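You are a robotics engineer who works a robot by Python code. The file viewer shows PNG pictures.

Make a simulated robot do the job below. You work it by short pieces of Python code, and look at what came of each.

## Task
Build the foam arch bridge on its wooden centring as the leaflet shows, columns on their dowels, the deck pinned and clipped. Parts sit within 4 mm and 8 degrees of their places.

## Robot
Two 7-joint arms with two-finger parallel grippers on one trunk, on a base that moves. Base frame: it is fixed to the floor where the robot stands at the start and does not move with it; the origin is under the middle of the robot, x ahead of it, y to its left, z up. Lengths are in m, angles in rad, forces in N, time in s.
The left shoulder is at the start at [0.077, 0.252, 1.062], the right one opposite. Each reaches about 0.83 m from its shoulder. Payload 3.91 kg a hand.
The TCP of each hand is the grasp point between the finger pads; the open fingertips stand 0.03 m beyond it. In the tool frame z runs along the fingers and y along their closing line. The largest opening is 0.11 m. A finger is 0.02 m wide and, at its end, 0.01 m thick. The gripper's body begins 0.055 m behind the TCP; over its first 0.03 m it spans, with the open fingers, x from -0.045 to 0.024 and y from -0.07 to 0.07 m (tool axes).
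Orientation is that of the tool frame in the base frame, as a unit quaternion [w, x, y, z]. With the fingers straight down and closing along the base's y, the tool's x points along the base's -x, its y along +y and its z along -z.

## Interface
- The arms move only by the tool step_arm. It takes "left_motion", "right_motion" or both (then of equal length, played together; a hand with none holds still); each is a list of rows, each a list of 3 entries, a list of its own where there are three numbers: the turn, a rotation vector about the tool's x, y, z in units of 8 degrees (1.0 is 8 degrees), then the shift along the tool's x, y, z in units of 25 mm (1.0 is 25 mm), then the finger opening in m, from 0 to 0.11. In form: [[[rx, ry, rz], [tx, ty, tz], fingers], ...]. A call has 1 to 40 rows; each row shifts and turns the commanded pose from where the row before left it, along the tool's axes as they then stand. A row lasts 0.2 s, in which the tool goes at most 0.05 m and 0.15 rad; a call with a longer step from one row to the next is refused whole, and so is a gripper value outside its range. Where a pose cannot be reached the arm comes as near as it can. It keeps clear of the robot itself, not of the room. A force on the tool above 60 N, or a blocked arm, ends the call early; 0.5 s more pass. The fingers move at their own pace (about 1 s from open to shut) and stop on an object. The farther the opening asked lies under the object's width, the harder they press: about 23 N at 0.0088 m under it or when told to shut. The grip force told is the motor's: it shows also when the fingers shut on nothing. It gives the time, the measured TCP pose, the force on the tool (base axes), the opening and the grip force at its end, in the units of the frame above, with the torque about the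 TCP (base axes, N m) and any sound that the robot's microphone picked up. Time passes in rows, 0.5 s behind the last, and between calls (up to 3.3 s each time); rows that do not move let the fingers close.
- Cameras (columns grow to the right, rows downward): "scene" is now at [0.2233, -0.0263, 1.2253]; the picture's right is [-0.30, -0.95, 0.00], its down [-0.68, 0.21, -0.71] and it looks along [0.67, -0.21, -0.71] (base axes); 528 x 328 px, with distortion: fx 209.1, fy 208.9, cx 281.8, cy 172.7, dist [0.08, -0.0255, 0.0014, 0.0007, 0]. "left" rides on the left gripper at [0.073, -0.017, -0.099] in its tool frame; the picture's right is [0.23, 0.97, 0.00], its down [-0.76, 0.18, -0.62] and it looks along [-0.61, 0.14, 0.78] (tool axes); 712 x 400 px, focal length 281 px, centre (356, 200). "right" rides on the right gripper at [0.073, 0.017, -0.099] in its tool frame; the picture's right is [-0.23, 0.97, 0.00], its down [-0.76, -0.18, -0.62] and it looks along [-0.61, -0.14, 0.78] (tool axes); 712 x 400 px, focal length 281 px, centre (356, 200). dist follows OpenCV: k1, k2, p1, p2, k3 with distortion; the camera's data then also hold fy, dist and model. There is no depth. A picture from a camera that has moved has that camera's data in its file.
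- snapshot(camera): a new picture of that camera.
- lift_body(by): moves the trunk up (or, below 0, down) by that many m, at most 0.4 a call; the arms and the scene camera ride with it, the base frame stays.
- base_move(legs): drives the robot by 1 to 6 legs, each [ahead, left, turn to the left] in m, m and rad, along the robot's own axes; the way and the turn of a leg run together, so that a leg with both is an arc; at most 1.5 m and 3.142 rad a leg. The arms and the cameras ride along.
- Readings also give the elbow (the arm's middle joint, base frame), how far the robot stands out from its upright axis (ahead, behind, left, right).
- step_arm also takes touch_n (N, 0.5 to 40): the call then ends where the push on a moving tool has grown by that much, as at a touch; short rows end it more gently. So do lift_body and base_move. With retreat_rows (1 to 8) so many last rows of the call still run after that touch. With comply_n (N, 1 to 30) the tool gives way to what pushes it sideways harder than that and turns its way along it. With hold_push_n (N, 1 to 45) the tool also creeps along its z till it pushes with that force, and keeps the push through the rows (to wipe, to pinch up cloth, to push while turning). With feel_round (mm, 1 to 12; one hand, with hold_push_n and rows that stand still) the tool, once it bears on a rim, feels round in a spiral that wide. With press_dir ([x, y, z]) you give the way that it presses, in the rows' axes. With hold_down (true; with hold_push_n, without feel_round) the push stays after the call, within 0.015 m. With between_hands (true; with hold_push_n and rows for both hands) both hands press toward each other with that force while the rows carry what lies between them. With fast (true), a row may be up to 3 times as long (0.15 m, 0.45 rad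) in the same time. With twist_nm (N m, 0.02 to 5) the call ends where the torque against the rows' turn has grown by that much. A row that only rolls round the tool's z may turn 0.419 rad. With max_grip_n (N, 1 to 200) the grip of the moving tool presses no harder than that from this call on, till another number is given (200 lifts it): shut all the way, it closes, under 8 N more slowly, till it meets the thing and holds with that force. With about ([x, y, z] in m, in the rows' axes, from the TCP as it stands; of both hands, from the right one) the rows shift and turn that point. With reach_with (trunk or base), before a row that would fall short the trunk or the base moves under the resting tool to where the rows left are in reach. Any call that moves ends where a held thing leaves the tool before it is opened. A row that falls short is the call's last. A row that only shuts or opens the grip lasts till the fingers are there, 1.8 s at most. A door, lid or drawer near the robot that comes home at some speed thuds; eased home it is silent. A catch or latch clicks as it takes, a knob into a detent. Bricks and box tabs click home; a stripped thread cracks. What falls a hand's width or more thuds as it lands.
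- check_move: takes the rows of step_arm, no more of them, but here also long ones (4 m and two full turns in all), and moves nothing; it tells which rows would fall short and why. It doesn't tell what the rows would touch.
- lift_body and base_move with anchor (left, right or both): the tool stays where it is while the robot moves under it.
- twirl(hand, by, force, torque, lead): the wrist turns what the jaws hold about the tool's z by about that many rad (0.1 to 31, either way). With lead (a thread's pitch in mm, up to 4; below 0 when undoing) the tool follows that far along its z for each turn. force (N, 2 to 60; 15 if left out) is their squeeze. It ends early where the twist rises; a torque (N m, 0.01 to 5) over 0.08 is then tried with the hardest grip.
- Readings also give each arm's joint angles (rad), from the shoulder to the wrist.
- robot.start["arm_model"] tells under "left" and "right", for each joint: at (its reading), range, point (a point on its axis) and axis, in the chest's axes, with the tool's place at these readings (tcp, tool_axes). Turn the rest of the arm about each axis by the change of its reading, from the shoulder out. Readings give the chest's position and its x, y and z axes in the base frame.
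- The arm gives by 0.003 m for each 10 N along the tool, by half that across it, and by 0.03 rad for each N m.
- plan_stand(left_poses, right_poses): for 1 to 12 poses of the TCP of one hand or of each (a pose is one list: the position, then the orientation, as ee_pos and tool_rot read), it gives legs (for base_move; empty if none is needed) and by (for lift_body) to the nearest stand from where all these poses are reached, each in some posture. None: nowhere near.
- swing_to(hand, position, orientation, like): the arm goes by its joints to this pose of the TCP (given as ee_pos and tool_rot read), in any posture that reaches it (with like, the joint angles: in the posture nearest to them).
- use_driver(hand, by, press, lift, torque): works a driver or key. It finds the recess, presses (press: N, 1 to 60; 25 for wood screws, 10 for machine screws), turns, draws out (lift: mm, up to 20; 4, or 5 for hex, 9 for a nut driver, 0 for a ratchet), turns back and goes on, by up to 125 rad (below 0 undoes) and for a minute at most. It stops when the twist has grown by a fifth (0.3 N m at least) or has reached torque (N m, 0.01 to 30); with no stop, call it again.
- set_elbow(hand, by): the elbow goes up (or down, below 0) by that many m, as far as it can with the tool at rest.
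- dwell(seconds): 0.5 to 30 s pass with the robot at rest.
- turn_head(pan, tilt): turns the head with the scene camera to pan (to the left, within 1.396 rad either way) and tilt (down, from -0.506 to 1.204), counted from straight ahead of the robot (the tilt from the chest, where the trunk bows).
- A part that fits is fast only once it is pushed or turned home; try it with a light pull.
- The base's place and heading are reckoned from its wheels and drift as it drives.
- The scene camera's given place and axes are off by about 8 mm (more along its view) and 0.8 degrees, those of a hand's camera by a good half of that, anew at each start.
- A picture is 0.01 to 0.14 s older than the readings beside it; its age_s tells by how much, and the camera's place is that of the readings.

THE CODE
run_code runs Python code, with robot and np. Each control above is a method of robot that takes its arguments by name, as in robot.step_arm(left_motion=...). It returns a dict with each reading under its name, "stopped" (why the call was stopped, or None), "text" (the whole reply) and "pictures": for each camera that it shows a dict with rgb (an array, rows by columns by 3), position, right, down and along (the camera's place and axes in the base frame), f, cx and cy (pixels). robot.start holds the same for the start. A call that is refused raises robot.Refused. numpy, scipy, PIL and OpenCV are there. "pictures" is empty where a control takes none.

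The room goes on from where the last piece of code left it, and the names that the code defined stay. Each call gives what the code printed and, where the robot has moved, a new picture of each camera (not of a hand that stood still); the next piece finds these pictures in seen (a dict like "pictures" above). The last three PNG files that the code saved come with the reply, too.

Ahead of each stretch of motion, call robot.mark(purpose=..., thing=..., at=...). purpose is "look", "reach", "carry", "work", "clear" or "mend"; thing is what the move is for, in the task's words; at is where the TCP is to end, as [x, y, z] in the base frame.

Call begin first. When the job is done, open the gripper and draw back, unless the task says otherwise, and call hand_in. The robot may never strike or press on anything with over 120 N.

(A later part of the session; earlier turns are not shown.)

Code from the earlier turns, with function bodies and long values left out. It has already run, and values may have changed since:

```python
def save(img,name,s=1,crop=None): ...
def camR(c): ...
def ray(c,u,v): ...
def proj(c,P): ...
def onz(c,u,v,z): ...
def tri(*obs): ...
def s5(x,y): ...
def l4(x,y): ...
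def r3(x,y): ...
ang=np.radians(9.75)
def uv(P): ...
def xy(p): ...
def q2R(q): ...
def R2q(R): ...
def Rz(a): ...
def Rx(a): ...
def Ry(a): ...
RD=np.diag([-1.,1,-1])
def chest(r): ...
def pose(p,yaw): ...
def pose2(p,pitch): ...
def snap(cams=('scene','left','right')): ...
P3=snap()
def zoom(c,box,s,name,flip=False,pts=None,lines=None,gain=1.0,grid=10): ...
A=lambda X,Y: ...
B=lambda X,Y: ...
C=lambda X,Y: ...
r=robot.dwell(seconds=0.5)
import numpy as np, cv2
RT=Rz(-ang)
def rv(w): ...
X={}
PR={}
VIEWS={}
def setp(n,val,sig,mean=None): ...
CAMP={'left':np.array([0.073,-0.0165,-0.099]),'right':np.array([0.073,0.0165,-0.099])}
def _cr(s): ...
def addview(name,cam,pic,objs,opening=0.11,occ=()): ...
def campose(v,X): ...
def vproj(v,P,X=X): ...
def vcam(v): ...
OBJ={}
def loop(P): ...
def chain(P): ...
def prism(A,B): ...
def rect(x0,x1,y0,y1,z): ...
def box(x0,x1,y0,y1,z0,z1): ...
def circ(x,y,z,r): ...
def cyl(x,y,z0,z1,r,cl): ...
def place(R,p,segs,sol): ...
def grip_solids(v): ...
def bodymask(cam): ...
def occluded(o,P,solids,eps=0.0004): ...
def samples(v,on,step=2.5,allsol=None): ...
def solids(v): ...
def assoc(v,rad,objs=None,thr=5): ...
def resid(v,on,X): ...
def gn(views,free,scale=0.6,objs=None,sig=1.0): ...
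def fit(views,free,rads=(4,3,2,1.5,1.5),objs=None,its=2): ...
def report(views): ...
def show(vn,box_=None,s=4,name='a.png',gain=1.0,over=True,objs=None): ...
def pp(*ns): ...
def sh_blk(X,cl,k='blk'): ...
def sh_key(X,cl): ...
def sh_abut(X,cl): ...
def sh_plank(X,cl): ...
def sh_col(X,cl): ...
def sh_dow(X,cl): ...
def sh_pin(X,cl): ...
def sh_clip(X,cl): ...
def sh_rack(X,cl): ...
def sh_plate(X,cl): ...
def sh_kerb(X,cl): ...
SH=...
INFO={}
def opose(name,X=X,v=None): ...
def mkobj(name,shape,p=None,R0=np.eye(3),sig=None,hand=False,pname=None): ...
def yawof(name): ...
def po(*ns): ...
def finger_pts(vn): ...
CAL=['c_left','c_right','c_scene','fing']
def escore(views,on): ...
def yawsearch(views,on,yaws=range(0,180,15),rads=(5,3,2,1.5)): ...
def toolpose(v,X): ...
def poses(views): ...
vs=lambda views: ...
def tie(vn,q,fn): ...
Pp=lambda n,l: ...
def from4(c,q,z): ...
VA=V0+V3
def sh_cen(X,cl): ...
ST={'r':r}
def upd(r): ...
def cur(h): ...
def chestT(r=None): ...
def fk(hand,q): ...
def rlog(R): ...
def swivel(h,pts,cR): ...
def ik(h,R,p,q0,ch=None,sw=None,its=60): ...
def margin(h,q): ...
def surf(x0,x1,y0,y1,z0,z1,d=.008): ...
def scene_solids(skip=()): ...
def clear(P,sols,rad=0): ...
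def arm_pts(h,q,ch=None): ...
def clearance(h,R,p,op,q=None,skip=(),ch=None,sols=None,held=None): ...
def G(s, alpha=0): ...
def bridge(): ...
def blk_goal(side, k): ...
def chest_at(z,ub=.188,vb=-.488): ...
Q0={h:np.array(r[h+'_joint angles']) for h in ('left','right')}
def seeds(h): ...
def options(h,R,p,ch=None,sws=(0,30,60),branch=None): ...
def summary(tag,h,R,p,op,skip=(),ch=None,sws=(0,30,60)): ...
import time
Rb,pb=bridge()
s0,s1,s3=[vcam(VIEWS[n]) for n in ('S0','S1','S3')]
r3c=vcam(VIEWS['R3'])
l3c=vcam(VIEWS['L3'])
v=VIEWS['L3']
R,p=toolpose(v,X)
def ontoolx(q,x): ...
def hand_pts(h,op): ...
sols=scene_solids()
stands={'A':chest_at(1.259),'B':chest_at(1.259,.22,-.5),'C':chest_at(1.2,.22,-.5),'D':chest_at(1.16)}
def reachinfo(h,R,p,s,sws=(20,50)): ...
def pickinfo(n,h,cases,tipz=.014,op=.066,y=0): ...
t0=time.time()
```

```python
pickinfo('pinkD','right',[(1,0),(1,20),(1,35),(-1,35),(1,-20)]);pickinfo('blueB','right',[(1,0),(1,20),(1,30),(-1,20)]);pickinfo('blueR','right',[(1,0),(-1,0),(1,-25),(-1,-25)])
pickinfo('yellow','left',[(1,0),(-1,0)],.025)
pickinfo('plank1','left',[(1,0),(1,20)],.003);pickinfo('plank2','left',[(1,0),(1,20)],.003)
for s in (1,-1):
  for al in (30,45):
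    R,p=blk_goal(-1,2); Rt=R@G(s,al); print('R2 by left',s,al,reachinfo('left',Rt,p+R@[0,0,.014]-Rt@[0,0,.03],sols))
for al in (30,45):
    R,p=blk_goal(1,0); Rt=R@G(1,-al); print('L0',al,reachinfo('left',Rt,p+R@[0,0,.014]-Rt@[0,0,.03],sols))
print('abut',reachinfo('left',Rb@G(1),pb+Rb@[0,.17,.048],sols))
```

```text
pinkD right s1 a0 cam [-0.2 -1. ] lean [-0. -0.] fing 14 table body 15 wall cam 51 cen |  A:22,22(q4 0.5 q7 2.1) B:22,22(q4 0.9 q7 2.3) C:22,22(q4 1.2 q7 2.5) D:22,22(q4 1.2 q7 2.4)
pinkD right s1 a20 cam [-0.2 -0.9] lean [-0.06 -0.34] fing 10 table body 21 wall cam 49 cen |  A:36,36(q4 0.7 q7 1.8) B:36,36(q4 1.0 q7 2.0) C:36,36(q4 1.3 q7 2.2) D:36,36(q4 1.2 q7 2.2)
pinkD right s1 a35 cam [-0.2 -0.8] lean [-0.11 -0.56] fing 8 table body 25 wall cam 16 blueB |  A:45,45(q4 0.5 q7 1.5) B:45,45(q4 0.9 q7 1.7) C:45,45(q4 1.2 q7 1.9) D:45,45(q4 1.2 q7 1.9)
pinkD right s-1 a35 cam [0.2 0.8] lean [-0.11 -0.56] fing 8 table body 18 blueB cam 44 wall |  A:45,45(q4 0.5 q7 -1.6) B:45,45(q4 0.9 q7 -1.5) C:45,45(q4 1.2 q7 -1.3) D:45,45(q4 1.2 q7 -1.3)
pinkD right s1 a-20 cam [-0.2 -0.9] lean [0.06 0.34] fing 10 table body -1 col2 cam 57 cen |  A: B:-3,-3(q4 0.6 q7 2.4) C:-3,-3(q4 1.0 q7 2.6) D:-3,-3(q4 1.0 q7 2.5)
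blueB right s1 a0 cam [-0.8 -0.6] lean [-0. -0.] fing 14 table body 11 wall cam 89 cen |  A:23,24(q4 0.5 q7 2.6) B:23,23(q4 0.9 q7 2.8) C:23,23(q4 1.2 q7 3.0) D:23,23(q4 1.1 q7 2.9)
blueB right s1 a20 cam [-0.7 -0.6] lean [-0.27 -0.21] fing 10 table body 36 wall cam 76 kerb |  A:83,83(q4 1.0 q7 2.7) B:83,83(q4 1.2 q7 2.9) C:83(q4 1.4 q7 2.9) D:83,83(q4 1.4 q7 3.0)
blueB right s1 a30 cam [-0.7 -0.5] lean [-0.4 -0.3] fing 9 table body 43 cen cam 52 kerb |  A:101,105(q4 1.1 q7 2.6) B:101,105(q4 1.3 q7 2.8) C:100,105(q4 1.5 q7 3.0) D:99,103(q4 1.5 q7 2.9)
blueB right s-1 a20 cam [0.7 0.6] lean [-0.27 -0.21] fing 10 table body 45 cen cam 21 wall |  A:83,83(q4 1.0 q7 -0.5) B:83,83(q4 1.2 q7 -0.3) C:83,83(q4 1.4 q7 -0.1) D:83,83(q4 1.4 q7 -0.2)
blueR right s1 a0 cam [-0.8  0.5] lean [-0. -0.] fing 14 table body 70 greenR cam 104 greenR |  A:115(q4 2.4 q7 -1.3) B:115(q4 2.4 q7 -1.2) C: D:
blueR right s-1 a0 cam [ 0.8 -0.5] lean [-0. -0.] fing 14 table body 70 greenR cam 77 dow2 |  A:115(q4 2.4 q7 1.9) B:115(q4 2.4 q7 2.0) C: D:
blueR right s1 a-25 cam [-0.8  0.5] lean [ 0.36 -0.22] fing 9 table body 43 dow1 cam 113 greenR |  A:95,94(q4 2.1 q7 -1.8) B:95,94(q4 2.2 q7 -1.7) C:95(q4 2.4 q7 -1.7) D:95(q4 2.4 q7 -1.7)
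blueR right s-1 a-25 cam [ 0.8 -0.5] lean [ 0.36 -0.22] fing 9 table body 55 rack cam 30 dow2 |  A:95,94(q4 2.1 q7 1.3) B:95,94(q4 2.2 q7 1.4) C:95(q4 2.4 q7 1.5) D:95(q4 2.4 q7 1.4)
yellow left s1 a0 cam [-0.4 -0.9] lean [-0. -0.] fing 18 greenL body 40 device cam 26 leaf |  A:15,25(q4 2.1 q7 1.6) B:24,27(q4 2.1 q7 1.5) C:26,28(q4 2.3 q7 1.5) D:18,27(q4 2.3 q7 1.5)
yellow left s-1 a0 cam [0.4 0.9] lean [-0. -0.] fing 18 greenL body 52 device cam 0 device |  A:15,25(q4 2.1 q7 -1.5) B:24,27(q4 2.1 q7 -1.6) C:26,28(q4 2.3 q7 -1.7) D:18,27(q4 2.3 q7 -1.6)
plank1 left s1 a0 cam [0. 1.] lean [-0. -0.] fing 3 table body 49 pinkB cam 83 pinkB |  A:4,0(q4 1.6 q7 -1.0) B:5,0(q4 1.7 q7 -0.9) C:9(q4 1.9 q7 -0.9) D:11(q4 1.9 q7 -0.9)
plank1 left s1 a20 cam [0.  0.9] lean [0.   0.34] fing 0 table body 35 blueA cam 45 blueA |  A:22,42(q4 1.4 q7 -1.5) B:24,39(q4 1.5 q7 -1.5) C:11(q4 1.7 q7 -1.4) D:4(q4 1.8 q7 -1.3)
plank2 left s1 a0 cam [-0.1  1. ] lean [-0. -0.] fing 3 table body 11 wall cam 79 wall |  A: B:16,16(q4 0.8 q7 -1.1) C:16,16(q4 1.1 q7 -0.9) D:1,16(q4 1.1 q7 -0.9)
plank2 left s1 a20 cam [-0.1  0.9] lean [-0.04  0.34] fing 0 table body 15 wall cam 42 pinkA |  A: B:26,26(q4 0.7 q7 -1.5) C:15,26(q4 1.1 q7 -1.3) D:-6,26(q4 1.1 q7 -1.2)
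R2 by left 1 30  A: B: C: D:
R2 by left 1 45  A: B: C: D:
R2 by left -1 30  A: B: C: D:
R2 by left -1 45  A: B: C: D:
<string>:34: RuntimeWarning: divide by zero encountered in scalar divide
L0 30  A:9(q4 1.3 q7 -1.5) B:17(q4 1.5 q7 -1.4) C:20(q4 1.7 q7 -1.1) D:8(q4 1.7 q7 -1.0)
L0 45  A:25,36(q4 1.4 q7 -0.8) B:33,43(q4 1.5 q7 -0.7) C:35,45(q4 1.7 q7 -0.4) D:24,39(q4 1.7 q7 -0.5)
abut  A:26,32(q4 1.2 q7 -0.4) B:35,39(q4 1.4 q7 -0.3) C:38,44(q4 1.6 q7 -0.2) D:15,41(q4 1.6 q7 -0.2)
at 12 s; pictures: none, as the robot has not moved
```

```python
def chest_at(z,ub=.188,vb=-.488,yaw=0.45):
    t=(1.259-z)/(1.259-1.073); pitch=np.radians(8.2+24.1*t); B=Rz(np.radians(yaw)); return B@Ry(pitch),np.array([ub,vb,z])+B@[-.012+.073*t,0,0]
def PS(R,p): return [float(a) for a in RT.T@p]+R2q(RT.T@R)
def standof(a):
    if a.get('legs') is None: return None
    x,y,hd=ST['r']['robot x, y, heading']
    for l in a['legs']:
        x+=l[0]*np.cos(hd)-l[1]*np.sin(hd); y+=l[0]*np.sin(hd)+l[1]*np.cos(hd); hd+=l[2]
    return np.round(uv([x,y,0])[:2],3),round(np.degrees(hd-ang),1),a['by']
for z in (1.7,1.75,1.8,1.85,1.9):
    Rf=Ry(np.radians(-90))@RD
    print(z,standof(robot.plan_stand(left_poses=[PS(Rf,np.array([.85,-.24,z]))],right_poses=[PS(Rf,np.array([.85,-.74,z]))])))
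R,p=blk_goal(-1,2); Rt=R@G(1,40); pR2=(Rt,p+R@[0,0,.014]-Rt@[0,0,.03])
print('R2',standof(robot.plan_stand(left_poses=[PS(*pR2)])))
for vv in (-.7,-.8,-.85,-.9): print(vv,standof(robot.plan_stand(left_poses=[PS(Rb@G(1),np.array([.66,vv,1.0]))])))
stands={'E1':chest_at(1.259,.22,-.5,-10),'E2':chest_at(1.2,.22,-.5,-10),'E3':chest_at(1.2,.21,-.52,-15),'E4':chest_at(1.23,.2,-.52,-12)}
for al in (30,45):
    R,p=blk_goal(-1,2); Rt=R@G(1,al); print('R2 by left',al,reachinfo('left',Rt,p+R@[0,0,.014]-Rt@[0,0,.03],sols,(0,20)))
for al in (0,20):
    R,p=blk_goal(-1,4); Rt=R@G(1,al); print('key by left',al,reachinfo('left',Rt,p+R@[0,0,.024]-Rt@[0,0,.03],sols,(0,20)))
for al in (30,40):
    R,p=blk_goal(1,0); Rt=R@G(1,-al); print('L0',al,reachinfo('left',Rt,p+R@[0,0,.014]-Rt@[0,0,.03],sols))
print('abut',reachinfo('left',Rb@G(1),pb+Rb@[0,.17,.048],sols))
pickinfo('pinkC','left',[(1,35)]);pickinfo('pinkA','left',[(1,35)]);pickinfo('pinkD','right',[(1,25)]);pickinfo('yellow','left',[(1,0)],.025);pickinfo('greenL','left',[(1,0)],.008,y=.02);pickinfo('plank2','left',[(1,0)],.003);pickinfo('plank1','left',[(1,0)],.003,y=.04)
```

```text
1.7 None
1.75 None
1.8 None
1.85 None
1.9 None
R2 (array([ 0.189, -0.563]), np.float64(-14.8), -0.1)
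-0.7 (array([ 0.189, -0.563]), np.float64(-14.8), -0.1)
-0.8 (array([ 0.114, -0.639]), np.float64(-29.8), -0.1)
-0.85 (array([ 0.114, -0.639]), np.float64(-59.8), 0.0)
-0.9 (array([ 0.114, -0.639]), np.float64(-59.8), 0.0)
R2 by left 30  E1: E2: E3:36,53(q4 1.0 q7 -0.1) E4:51,66(q4 0.7 q7 -0.3)
R2 by left 45  E1:73,91(q4 0.9 q7 -0.2) E2:36,56(q4 1.1 q7 -0.1) E3:43,56(q4 1.3 q7 -0.0) E4:56,78(q4 1.1 q7 -0.2)
key by left 0  E1:84,107(q4 1.3 q7 -0.1) E2:50,67(q4 1.4 q7 -0.0) E3:46,69(q4 1.6 q7 0.0) E4:64,89(q4 1.4 q7 -0.1)
key by left 20  E1:83,105(q4 1.5 q7 -0.1) E2:46,65(q4 1.7 q7 0.0) E3:44,71(q4 1.8 q7 0.0) E4:62,92(q4 1.6 q7 -0.1)
L0 30  E1:33(q4 1.7 q7 -1.2) E2:33(q4 1.9 q7 -0.7) E3:33(q4 2.0 q7 -0.8) E4:29(q4 1.8 q7 -1.1)
L0 40  E1:39(q4 1.7 q7 -0.5) E2:42(q4 1.9 q7 -0.3) E3:43,53(q4 2.0 q7 -0.3) E4:36(q4 1.8 q7 -0.6)
abut  E1:45,49(q4 1.6 q7 -0.1) E2:46,54(q4 1.8 q7 -0.0) E3:42,56(q4 1.9 q7 0.0) E4:43,49(q4 1.7 q7 -0.1)
pinkC left s1 a35 cam [-0.2  0.8] lean [-0.15  0.55] fing 8 table body 6 wall cam 40 plank2 |  E1:35(q4 1.2 q7 -1.1) E2:30,35(q4 1.4 q7 -0.8) E3:29(q4 1.5 q7 -0.9) E4:35(q4 1.2 q7 -1.0)
pinkA left s1 a35 cam [-0.8 -0.2] lean [-0.55 -0.17] fing 8 table body 30 pinkB cam 24 blueA |  E1:22,17(q4 1.7 q7 1.4) E2:24(q4 1.9 q7 1.4) E3:21,12(q4 1.8 q7 1.3) E4:20(q4 1.7 q7 1.3)
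pinkD right s1 a25 cam [-0.2 -0.9] lean [-0.08 -0.42] fing 9 table body 22 wall cam 41 blueB |  E1:39,39(q4 0.4 q7 1.7) E2:39,39(q4 1.0 q7 2.0) E3:39,39(q4 0.7 q7 1.8) E4:39,39(q4 0.3 q7 1.6)
yellow left s1 a0 cam [-0.4 -0.9] lean [-0. -0.] fing 18 greenL body 40 device cam 26 leaf |  E1:33,29(q4 2.2 q7 1.4) E2:33(q4 2.3 q7 1.6) E3:43(q4 2.2 q7 1.4) E4:44,35(q4 2.2 q7 1.3)
greenL left s1 a0 cam [-0.7  0.7] lean [-0. -0.] fing 8 table body 33 leaf cam 66 device |  E1:30(q4 2.1 q7 -0.0) E2:28,30(q4 2.2 q7 -0.4) E3:30,30(q4 2.2 q7 -0.6) E4:30,30(q4 2.1 q7 -0.4)
plank2 left s1 a0 cam [-0.1  1. ] lean [-0. -0.] fing 3 table body 11 wall cam 79 wall |  E1:16,16(q4 1.1 q7 -0.9) E2:16,16(q4 1.4 q7 -0.8) E3:16,16(q4 1.4 q7 -0.8) E4:16,16(q4 1.2 q7 -0.9)
plank1 left s1 a0 cam [0. 1.] lean [-0. -0.] fing 1 blueA body 49 pinkB cam 79 device |  E1:32(q4 1.8 q7 -1.0) E2:25,28(q4 2.0 q7 -1.0) E3:29,25(q4 1.9 q7 -1.1) E4:29,28,24(q4 1.8 q7 -1.1)
at 12 s; pictures: scene
```

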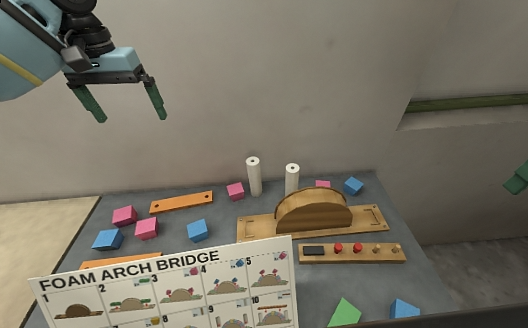

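```python
src4=r'''
def slerp(Ra,Rb_,t): return Ra@rv(t*rlog(Ra.T@Rb_))
def path(wps,vmax=.035,wmax=.125,n=None,blend=.45,ramp=2.0):
    # wps: [(R,p),...] including the start; corners are rounded
    K=len(wps); L=[max(np.linalg.norm(wps[i+1][1]-wps[i][1])/vmax,np.linalg.norm(rlog(wps[i][0].T@wps[i+1][0]))/wmax,1e-6) for i in range(K-1)]
    lerp=lambda a,b,t:(slerp(a[0],b[0],t),a[1]+(b[1]-a[1])*t)
    D=[]; prev=wps[0]
    for i in range(1,K):
        if i<K-1:
            c=blend*min(L[i-1],L[i]); a=lerp(wps[i],wps[i-1],c/L[i-1]); b=lerp(wps[i],wps[i+1],c/L[i])
            D+=[lerp(prev,a,t) for t in np.linspace(0,1,25)[:-1]]
            D+=[lerp(lerp(a,wps[i],t),lerp(wps[i],b,t),t) for t in np.linspace(0,1,25)[:-1]]; prev=b
        else: D+=[lerp(prev,wps[i],t) for t in np.linspace(0,1,25)]
    s=np.r_[0,np.cumsum([max(np.linalg.norm(D[i+1][1]-D[i][1])/vmax,np.linalg.norm(rlog(D[i][0].T@D[i+1][0]))/wmax,1e-9) for i in range(len(D)-1)])]
    N=n or int(np.ceil(s[-1]+ramp)); k=np.arange(N)+.5; w=np.minimum(1,np.minimum(k,N-k)/max(ramp,1e-6)); u=np.cumsum(w)/w.sum()*s[-1]
    out=[]
    for a in u:
        i=min(np.searchsorted(s,a,side='right')-1,len(D)-2); out.append(lerp(D[i],D[i+1],min(1,(a-s[i])/(s[i+1]-s[i]))))
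    return out
def torows(start,poses,op):
    rows=[]; R,p=start; ops=op if isinstance(op,(list,np.ndarray)) else [op]*len(poses)
    for (R2,p2),o in zip(poses,ops):
        rows.append([[float(a) for a in rlog(R.T@R2)/np.radians(8)],[float(a) for a in R.T@(p2-p)/.025],float(o)]); R,p=R2,p2
    return rows
def qnow(h): return np.array(ST['r'][h+'_joint angles'])
def swnow(h): return np.degrees(swivel(h,fk(h,qnow(h))[2],chestT()[0]))
def sim(h,poses,op,skip=(),held=None,sw=None,verbose=True,q0=None,ch=None):
    q=qnow(h) if q0 is None else q0; so=scene_solids(skip); worst={}; em=0; mm=np.ones(7)*9
    for i,(R,p) in enumerate(poses):
        q,e=ik(h,R,p,q,ch,None if sw is None else np.radians(sw)); em=max(em,e); mm=np.minimum(mm,margin(h,q))
        for k,(d,nm) in clearance(h,R,p,op,q,sols=so,held=held,ch=ch).items():
            if k not in worst or d<worst[k][0]: worst[k]=(d,nm,i)
    if verbose: print(h,len(poses),'rows sw',sw,' '.join('%s %d %s@%d'%(k,a*1000,b,i) for k,(a,b,i) in worst.items()),'| ikerr %.4f'%em,'end q',np.round(q,2),'swivel %d'%np.degrees(swivel(h,fk(h,q)[2],(ch or chestT())[0])),'minmargin j%d %.2f'%(mm.argmin()+1,mm.min()))
    return worst,q
def brief(r,hs=('left','right')):
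    for h in hs:
        R,p=cur(h); print(h,'t=%.1f'%r['t'],'p',p,'open',r[h+'_opening'],'grip',r[h+'_grip_force'],'F',np.round(RT@np.array(r[h+'_ft_force']),1),'q',r[h+'_joint angles'],'sw %d'%swnow(h),'armclr',clear(arm_pts(h,qnow(h)),scene_solids(),.06))
    print('stopped:',r['stopped'],'| chest',np.round(chestT()[1],3),'|',[l for l in r['text'].split('\n') if not l.startswith(('t:','left_','right_','trunk','robot x','stands','chest','head'))])
def perr(h,goal):
    R,p=cur(h); print(h,'err mm',np.round((p-goal[1])*1000,1),'deg',np.round(np.degrees(rlog(R@goal[0].T)),2))
def mark(purpose,thing,p): robot.mark(purpose=purpose,thing=thing,at=[round(float(a),4) for a in RT.T@p])
def go(h,poses,op,start=None,**kw):
    rows=torows(start or cur(h),poses,op); k=int(np.ceil(len(rows)/40)); n=int(np.ceil(len(rows)/k))
    for i in range(0,len(rows),n):
        r=upd(robot.step_arm(**{h+'_motion':rows[i:i+n]},**kw))
        if r['stopped']: break
    return r
def chk(h,poses,op): return robot.check_move(**{h+'_motion':torows(cur(h),poses[:40],op if np.isscalar(op) else op[:40])})['text']
def grasp_pose(n,s,al=0,tipz=.014,y=0):
    Ro,po_=opose(n); Rt=Ro@G(s,al); return Rt,po_+Ro@[0,y,tipz]-Rt@[0,0,.03]
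def up(P,d): return P[0],P[1]+np.array([0,0,d])
def back(P,d): return P[0],P[1]-P[0][:,2]*d
def opts(n,R=None,p=None):
    # surface points of an object in its own frame
    S=np.concatenate(SH[INFO[n]['shape']][0](X,np.array([1.,0,0]))[0]); P=np.concatenate([S[:,0]+(S[:,1]-S[:,0])*t for t in np.linspace(0,1,8)])
    return P if R is None else P@R.T+p
'''
open('fitlib4.py','w').write(src4); exec(src4)
gL=grasp_pose('greenL',1,0,.008,.012); gR=grasp_pose('greenR',1,0,.008,.012)
cL,cRr=cur('left'),cur('right')
pL=path([cL,(slerp(cL[0],gL[0],.75),np.array([.50,-.01,1.15])),up(gL,.07)])
pR=path([cRr,(slerp(cRr[0],gR[0],.7),np.array([.43,-.70,1.03])),up(gR,.07)],n=len(pL))
sim('left',pL,.075);sim('left',pL,.075,sw=-24);sim('left',pL+[gL],.075,skip=['greenL']);sim('right',pR+[gR],.075,skip=['greenR'])
print(chk('left',pL+[up(gL,.03),gL],.075));print(chk('right',pR+[up(gR,.03),gR],.075))
```

```text
left 18 rows sw None fing 40 leaf@10 body 12 leaf@16 cam 69 device@13 arm 23 leaf@17 | ikerr 0.0001 end q [ 1.01  1.54 -1.4   2.06  1.28 -1.12 -0.25] swivel 17 minmargin j6 0.00
left 18 rows sw -24 fing 40 leaf@10 body 12 leaf@16 cam 69 device@13 arm 9 device@14 | ikerr 0.0006 end q [-0.14  0.97  0.16  2.06  0.99 -1.7  -0.52] swivel -23 minmargin j6 0.00
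left 19 rows sw None fing 8 table@18 body 12 leaf@16 cam 69 device@13 arm 23 leaf@17 | ikerr 0.0001 end q [ 0.93  1.43 -1.48  1.93  1.18 -0.98 -0.23] swivel 21 minmargin j6 0.00
right 19 rows sw None fing 8 table@18 body 41 leaf@18 cam 36 leaf@18 arm 41 leaf@18 | ikerr 0.0193 end q [ 0.9   0.75 -1.69  2.33 -2.47  1.52 -0.71] swivel -18 minmargin j4 0.00
every row is in reach
right hand would fall short: row 8, 9, 10, 11, 12, 13, 14, 15, 16, 17 (row 8: joint 4 at its end (1 is at the shoulder); short by 0.019 m and 0.035 rad; another posture of the arm reaches the last pose; with reach_with the robot looks for a place from which the rows are in reach)
at 12 s; pictures: scene
```

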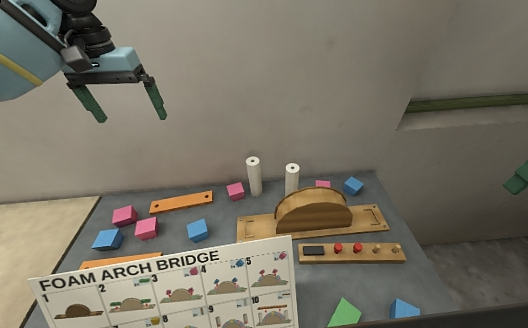

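```python
gL=grasp_pose('greenL',1,12,.010,.008); gR=grasp_pose('greenR',1,0,.008,.012)
pL=path([cL,(slerp(cL[0],gL[0],.75),np.array([.52,.0,1.13])),back(gL,.07)])
pR=path([cRr,(slerp(cRr[0],gR[0],.5),np.array([.45,-.80,.95])),up(gR,.055)],n=len(pL))
sim('left',pL+[gL],.075,skip=['greenL']);sim('left',pL,.075,sw=-10);sim('right',pR+[gR],.075,skip=['greenR'])
print(chk('left',pL+[back(gL,.03),gL],.075));print(chk('right',pR+[up(gR,.03),gR],.075))
```

```text
left 19 rows sw None fing 7 table@18 body 31 leaf@18 cam 40 device@16 arm 19 device@18 | ikerr 0.0001 end q [ 0.86  1.51 -1.47  1.93  1.3  -0.7  -0.37] swivel 27 minmargin j6 0.00
left 18 rows sw -10 fing 43 yellow@17 body 34 leaf@17 cam 40 device@16 arm 17 device@17 | ikerr 0.0001 end q [-0.49  1.09  0.39  2.06  1.21 -1.33 -0.59] swivel -9 minmargin j6 0.14
right 19 rows sw None fing 8 table@18 body 41 leaf@18 cam 36 leaf@18 arm 41 leaf@18 | ikerr 0.0002 end q [ 0.47  0.72 -1.23  2.34 -2.6   1.72 -0.98] swivel -38 minmargin j4 0.01
every row is in reach
every row is in reach
at 12 s; pictures: scene
```

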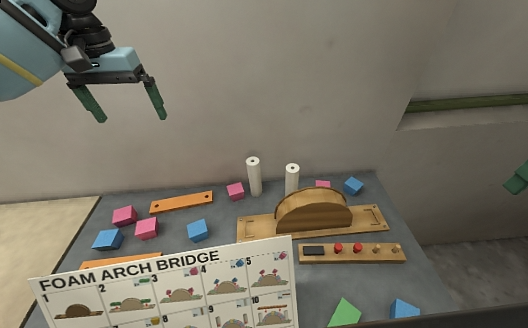

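```python
mark('reach','green abutments',gL[1])
r=upd(robot.step_arm(left_motion=torows(cL,pL,.075),right_motion=torows(cRr,pR,.075)))
brief(r); perr('left',pL[-1]); perr('right',pR[-1])
P4=snap()
```

```text
left t=16.5 p [ 0.458  -0.0178  0.9035] open 0.0748 grip 0.1 F [-0.2  0.4  0.3] q [1.176, 1.67, -1.639, 2.059, 1.41, -0.827, -0.433] sw 23 armclr (0.0315, 'device')
right t=16.5 p [ 0.3697 -0.6408  0.8891] open 0.0749 grip 0.1 F [0.1 0.8 0.5] q [0.639, 0.74, -1.286, 2.477, -2.443, 1.817, -0.846] sw -33 armclr (0.0484, 'leaf')
stopped: None | chest [ 0.175 -0.489  1.26 ] | ["left joints allow a turn about the tool's z of: [2.443, -3.316]", "right joints allow a turn about the tool's z of: [4.014, -2.967]"]
left err mm [ 0.1  0.7 -0.2] deg [-0.04  0.02  0.28]
right err mm [-2.  -1.   0.3] deg [-0.    0.    0.17]
at 16 s; pictures: scene, right, left
```

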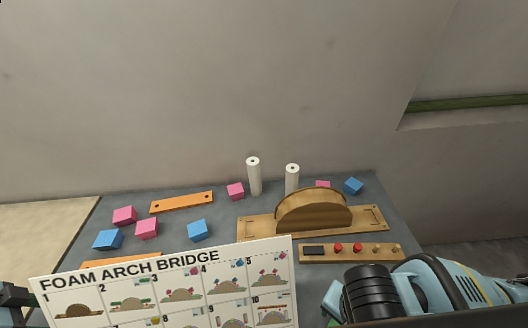

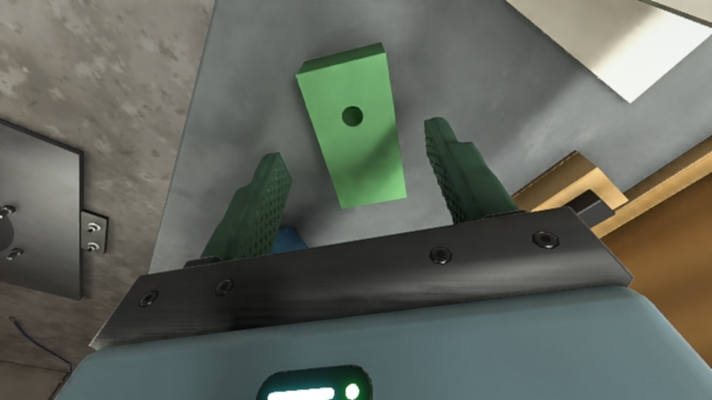

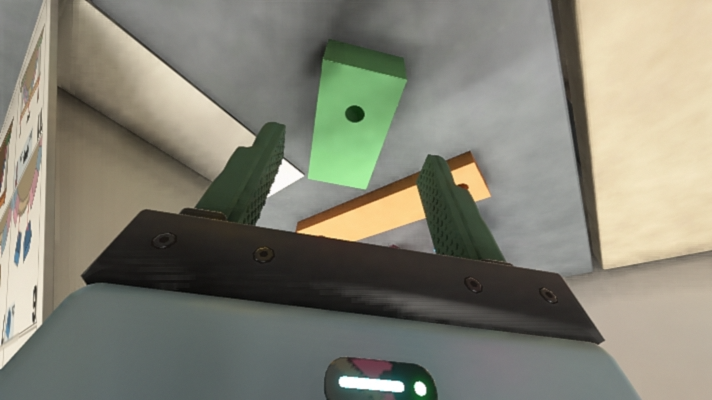

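```python
def allfree(views):
    f=[]
    for vn in views:
        for on in VIEWS[vn]['objs']: f+=OBJ[on][1]
        if VIEWS[vn].get('base'): f.append(VIEWS[vn]['base'])
    return list(dict.fromkeys(CAL+f+vs(views)))
def refit(new,rads=(2,1.5,1.2),views=None):
    views=views or VA
    for rad in rads:
        for vn in new: assoc(VIEWS[vn],rad)
        gn(views,allfree(views),scale=.4)
addview('L4','left',P4['left'],['greenL','plank1'],.075); addview('R4','right',P4['right'],['greenR','rack','clip'],.075)
fit(['L4'],['v_L4','p_greenL'],rads=(6,4,2)); fit(['R4'],['v_R4','p_greenR'],rads=(6,4,2))
VA=VA+['L4','R4']; t0=time.time(); refit(['L4','R4']); print(time.time()-t0)
pp(*CAL,'zt','abut'); report(['L4','R4']); po('greenL','greenR','plate')
show('L4',(280,20,520,250),5,'a.png');show('R4',(270,20,680,260),4,'b.png')
```

```text
4.078881740570068
c_left [   0.3    1.2   -4.2    4.7  -10.4    7.3    0.  -500. ] +- [0.5 0.2 1.  1.3 1.2 1.  0.  0. ]
c_right [  -1.9    1.6   -1.9   -3.7   -0.1    0.5    0.  -500. ] +- [0.5 0.3 1.  1.4 1.2 0.9 0.  0. ]
c_scene [   0.8    2.3    6.9    5.6   -0.3   -2.1    0.  -500. ] +- [1.2 1.2 1.2 2.2 2.1 1.9 0.  0. ]
fing [  9.4  55.1  30.1  22.5 -62.4  24.9  45.4] +- [0.1 0.4 0.5 0.4 0.8 0.3 0.5]
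zt [797.8] +- [1.]
abut [24.9 49.7 29.2 19.6  6.3] +- [0.1 0.2 0.3 0.2 0.1]
L4 greenL:233/0.10 plank1:130/0.07 dv [ 0.   0.1 -0.3  0.3  0.6 -0.3]
R4 greenR:255/0.09 rack:49/0.11 clip:18/0.07 dv [-0.   0.1 -0.2  0.4 -0.2  0.1]
greenL [ 0.4763 -0.0412  0.7978] rot [ 0.   0.  42.5] sd [0.6 0.5 0.  0.  0.  2.7]
greenR [ 0.3795 -0.6488  0.7978] rot [ 0.   0.  44.9] sd [0.6 0.5 0.  0.  0.  2.4]
plate [ 0.6551 -0.6396  0.7978] rot [0.  0.  0.2] sd [0.7 0.5 0.  0.  0.  1.3]
at 16 s; pictures: a.png, b.png
```

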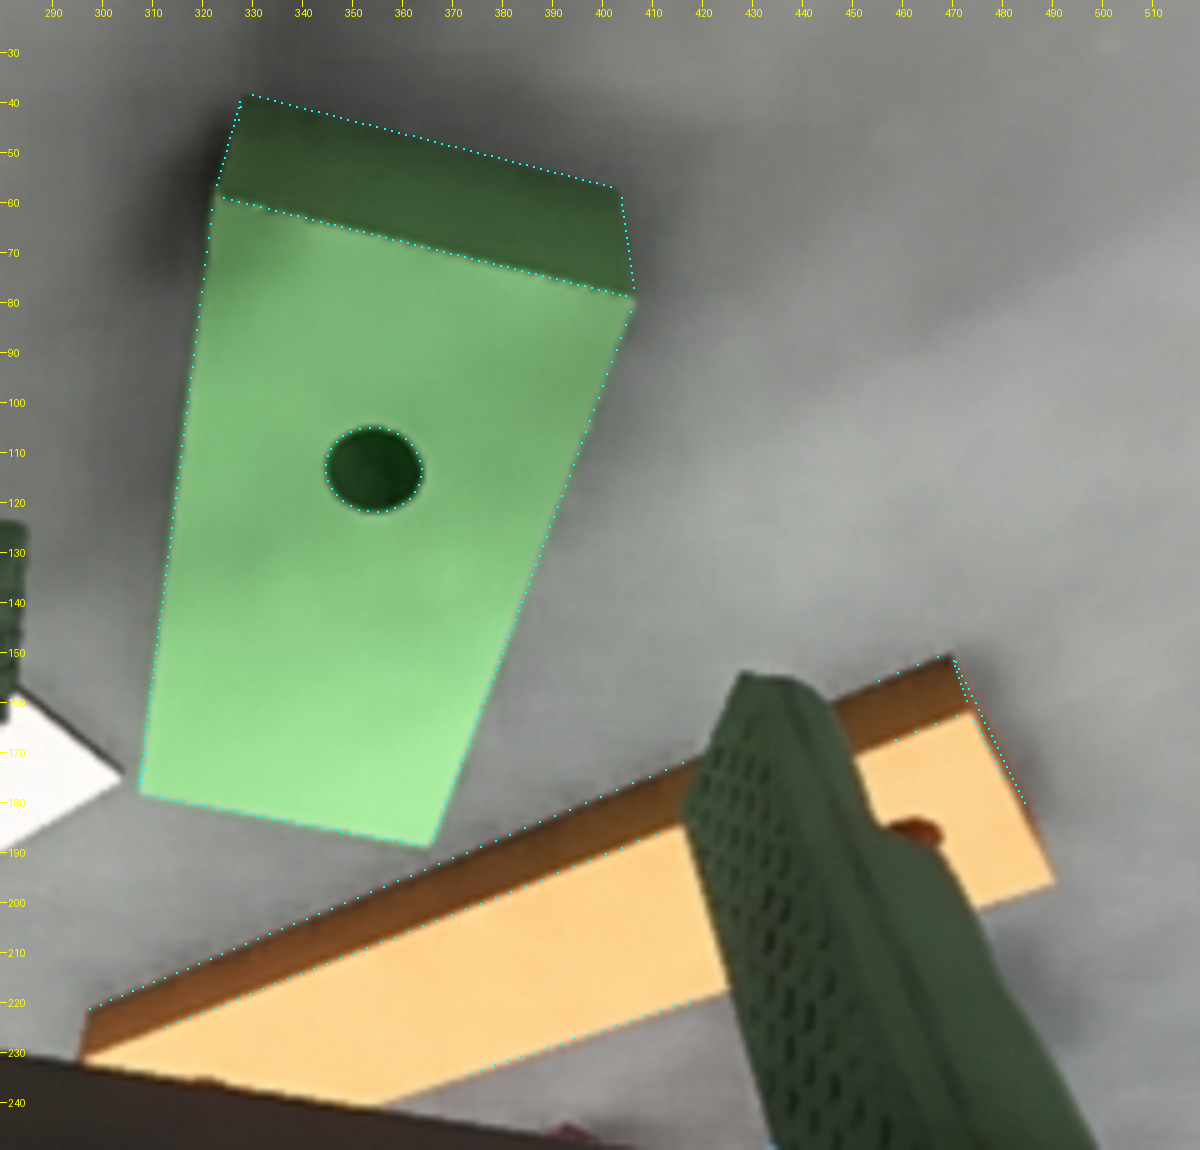

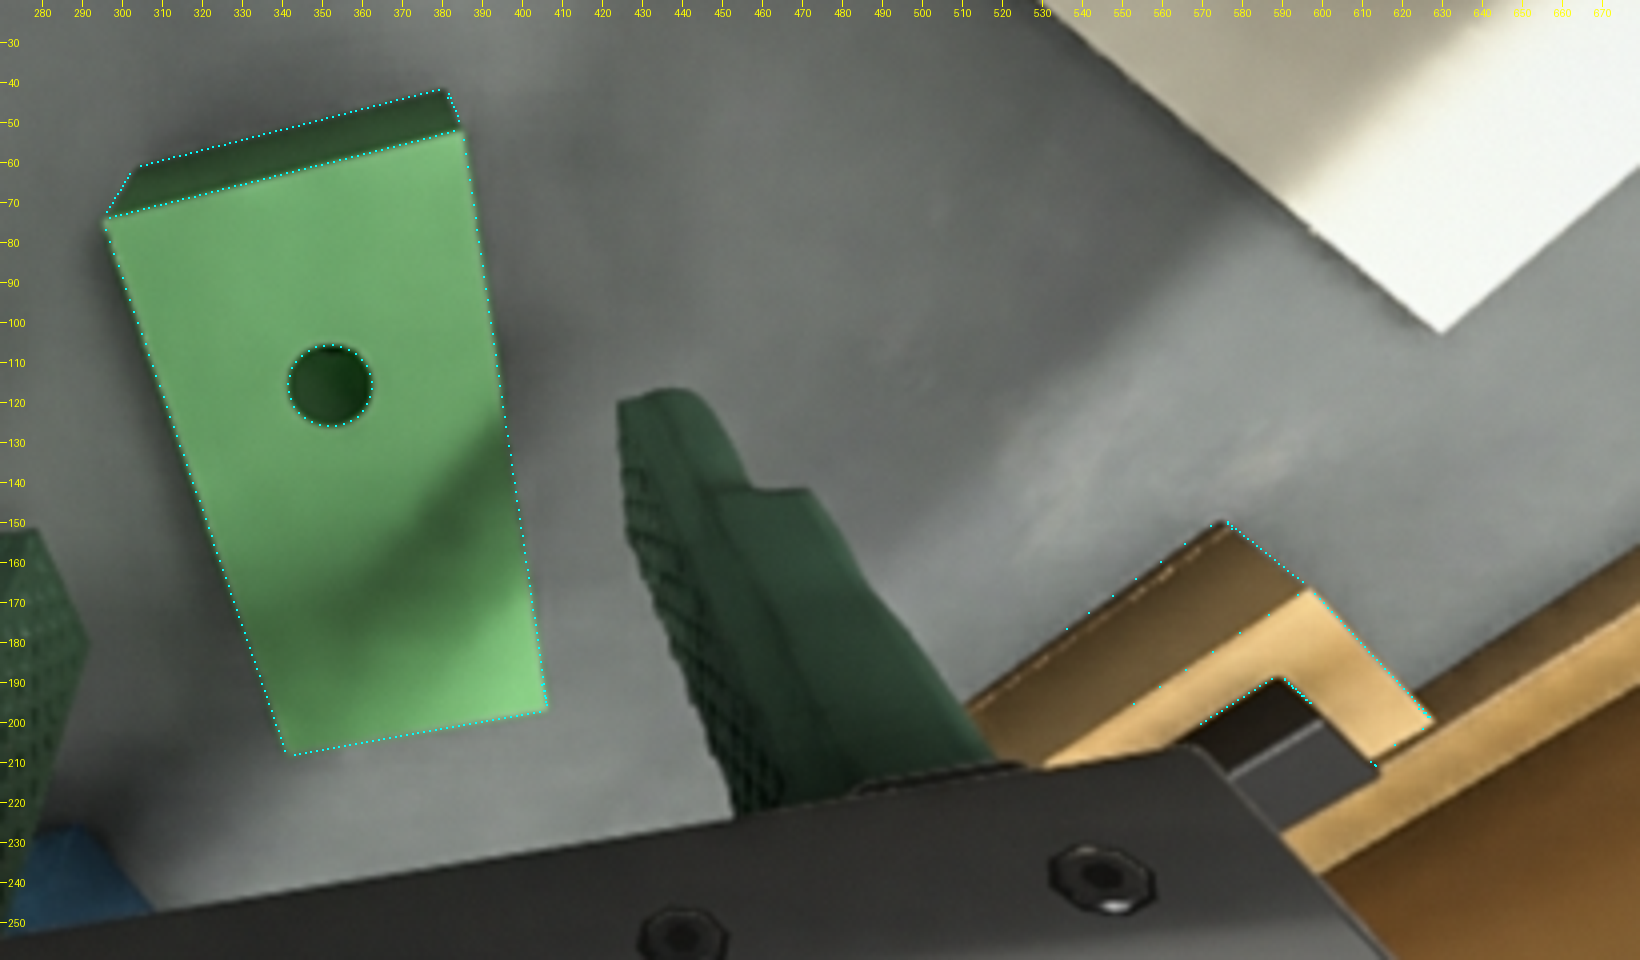

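```python
gL=grasp_pose('greenL',1,12,.011,.008); gR=grasp_pose('greenR',1,0,.009,.012)
sL=toolpose(VIEWS['L4'],X); sR=toolpose(VIEWS['R4'],X)
pL=path([sL,gL],vmax=.02,n=5); pR=path([sR,gR],vmax=.02,n=5)
mark('reach','green abutments',gL[1])
r=upd(robot.step_arm(left_motion=torows(sL,pL+[gL]*2,[.075]*6+[0]),right_motion=torows(sR,pR+[gR]*2,[.075]*6+[0]),max_grip_n=10))
brief(r); perr('left',gL); perr('right',gR)
P5=snap(('left','right'))
```

```text
left t=19.7 p [ 0.4684 -0.0311  0.839 ] open 0.0498 grip 8.7 F [-0.5  0.5 -0.1] q [1.089, 1.517, -1.698, 1.936, 1.306, -0.696, -0.358] sw 28 armclr (0.02, 'device')
right t=19.7 p [ 0.3719 -0.6396  0.8384] open 0.0499 grip 9.0 F [0.3 0.1 0. ] q [0.635, 0.752, -1.401, 2.346, -2.532, 1.656, -0.864] sw -30 armclr (0.0422, 'leaf')
stopped: None | chest [ 0.176 -0.489  1.26 ] | ["left joints allow a turn about the tool's z of: [2.618, -3.316]", "right joints allow a turn about the tool's z of: [4.363, -2.967]"]
left err mm [ 1.8 -0.4  0.8] deg [ 0.04  0.09 -0.16]
right err mm [0.8 0.7 1.6] deg [ 0.    0.   -0.13]
at 20 s; pictures: scene, right, left
```

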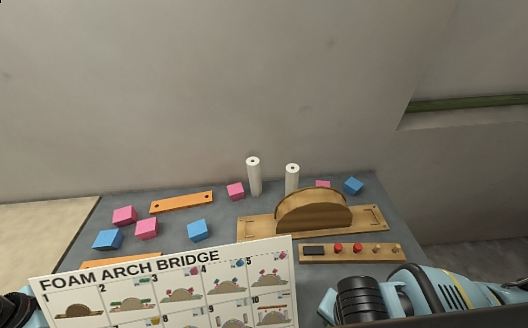

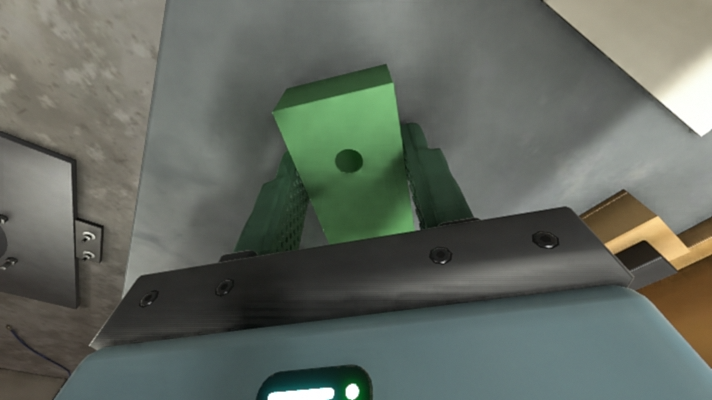

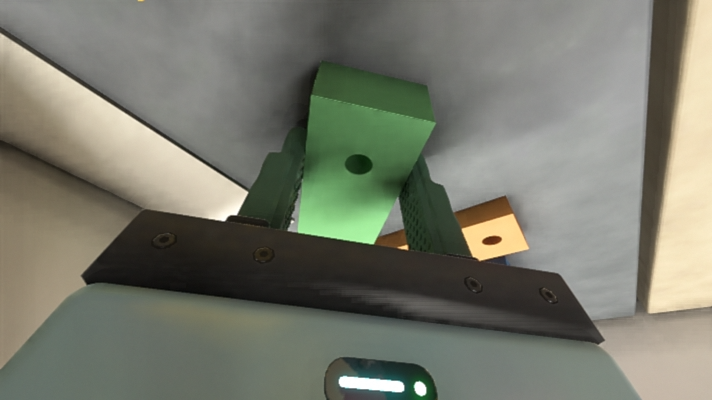

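```python
def fixp(n,i,val,s=2e-5): X[n][i]=val; PR[n][0][i]=val; PR[n][1][i]=s
fixp('abut',0,.025); fixp('blk',3,.025); fixp('plank',0,.025); fixp('key',3,.025)
def hold(name,src_,h,vn,free_yaw=False):
    # object src_ as it now sits in hand h, seen in view vn
    Rt,pt=toolpose(VIEWS[vn],X); Ro,po_=opose(src_); R=Rt.T@Ro; p=Rt.T@(po_-pt)
    if not free_yaw:
        s=np.sign(R[1,0]); ex=np.array([0,s,0.]); ez=R[:,2]-ex*(ex@R[:,2]); ez/=np.linalg.norm(ez); R=np.array([ex,np.cross(ez,ex),ez]).T
    p[1]=0
    mkobj(name,INFO[src_]['shape'],p,R0=R,sig=[.003,.00015,.003,.003,.05,.003],hand=True); INFO[src_]['gone']=True
    VIEWS[vn]['objs'].append(name)
addview('L5','left',P5['left'],['plank1'],.05); addview('R5','right',P5['right'],['rack','clip'],.05)
hold('hL1','greenL','left','L5'); hold('hR1','greenR','right','R5')
fit(['L5'],['v_L5','p_hL1'],rads=(4,3,2)); fit(['R5'],['v_R5','p_hR1'],rads=(4,3,2))
VA=VA+['L5','R5']; refit(['L5','R5'])
pp(*CAL,'zt','abut','blk','plank'); report(['L5','R5']); po('hL1','hR1','plate')
for vn,n in (('L5','hL1'),('R5','hR1')):
    R,p=opose(n,X,VIEWS[vn]); print(p,np.degrees(rlog(R)))
r4,r5=vcam(VIEWS['R4']),vcam(VIEWS['R5'])
for a,b in (((81,152),(74.5,160)),((108,217),(102.5,225)),((105,253),(100,262)),((80,299),(77,307))): print(tri((r4,*a),(r5,*b)))
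print(onz(r4,215,0,.8),onz(r4,150,273,.8))
show('L5',(230,40,540,260),5,'a.png');show('R5',(220,40,500,260),5,'b.png')
```

```text
c_left [   0.7    1.    -5.     4.6  -10.     7.1    0.  -500. ] +- [0.4 0.2 0.8 1.3 1.1 0.9 0.  0. ]
c_right [  -1.4    1.9   -2.7   -3.8   -0.7    0.6    0.  -500. ] +- [0.4 0.2 0.8 1.3 1.1 0.9 0.  0. ]
c_scene [   1.     2.2    6.2    6.    -0.5   -2.     0.  -500. ] +- [1.1 1.2 1.  2.2 2.1 1.9 0.  0. ]
fing [  9.5  55.5  30.2  22.4 -62.8  25.2  45.9] +- [0.1 0.3 0.5 0.4 0.7 0.2 0.3]
zt [798.5] +- [0.8]
abut [25.  49.7 29.2 19.6  6.4] +- [0.  0.1 0.2 0.1 0.1]
blk [19.9 26.9 38.9 25. ] +- [0.2 0.1 0.2 0. ]
plank [ 25.  102.   15.   82.6 -82.5   6.3] +- [0.  0.2 0.2 0.2 0.3 0.1]
L5 plank1:78/0.16 hL1:251/0.16 dv [-0.2  0.2 -0.4  0.5  0.5 -0.9]
R5 rack:48/0.12 clip:41/0.10 hR1:230/0.11 dv [-0.1 -0.3 -0.  -0.1 -0.   0.9]
hL1 [-0.0061  0.0001  0.042 ] rot [-121.  -121.1   12.5] sd [0.4 0.1 0.8 2.6 4.1 1.7]
hR1 [-0.0128 -0.0001  0.0396] rot [-127.3 -127.2    0.2] sd [0.4 0.1 0.8 2.7 3.6 1.8]
plate [ 0.6548 -0.6394  0.7985] rot [0.  0.  0.2] sd [0.6 0.5 0.  0.  0.  1.3]
[ 0.4773 -0.0407  0.798 ] [-0.1644  0.0334 42.2578]
[ 0.3808 -0.648   0.7977] [ 0.1428  0.1593 44.6392]
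(array([-0.3908, -1.7652, -0.1303]), [0.0002, 0.0002])
(array([-0.2314, -2.0613, -0.0659]), [0.0025, 0.0025])
(array([-0.1779, -2.2226,  0.0307]), [0.0018, 0.0018])
(array([-0.3563, -3.0492, -0.0792]), [0.0018, 0.0018])
[ 0.2716 -0.6276  0.8   ] [ 0.2751 -0.9161  0.8   ]
at 20 s; pictures: a.png, b.png
```

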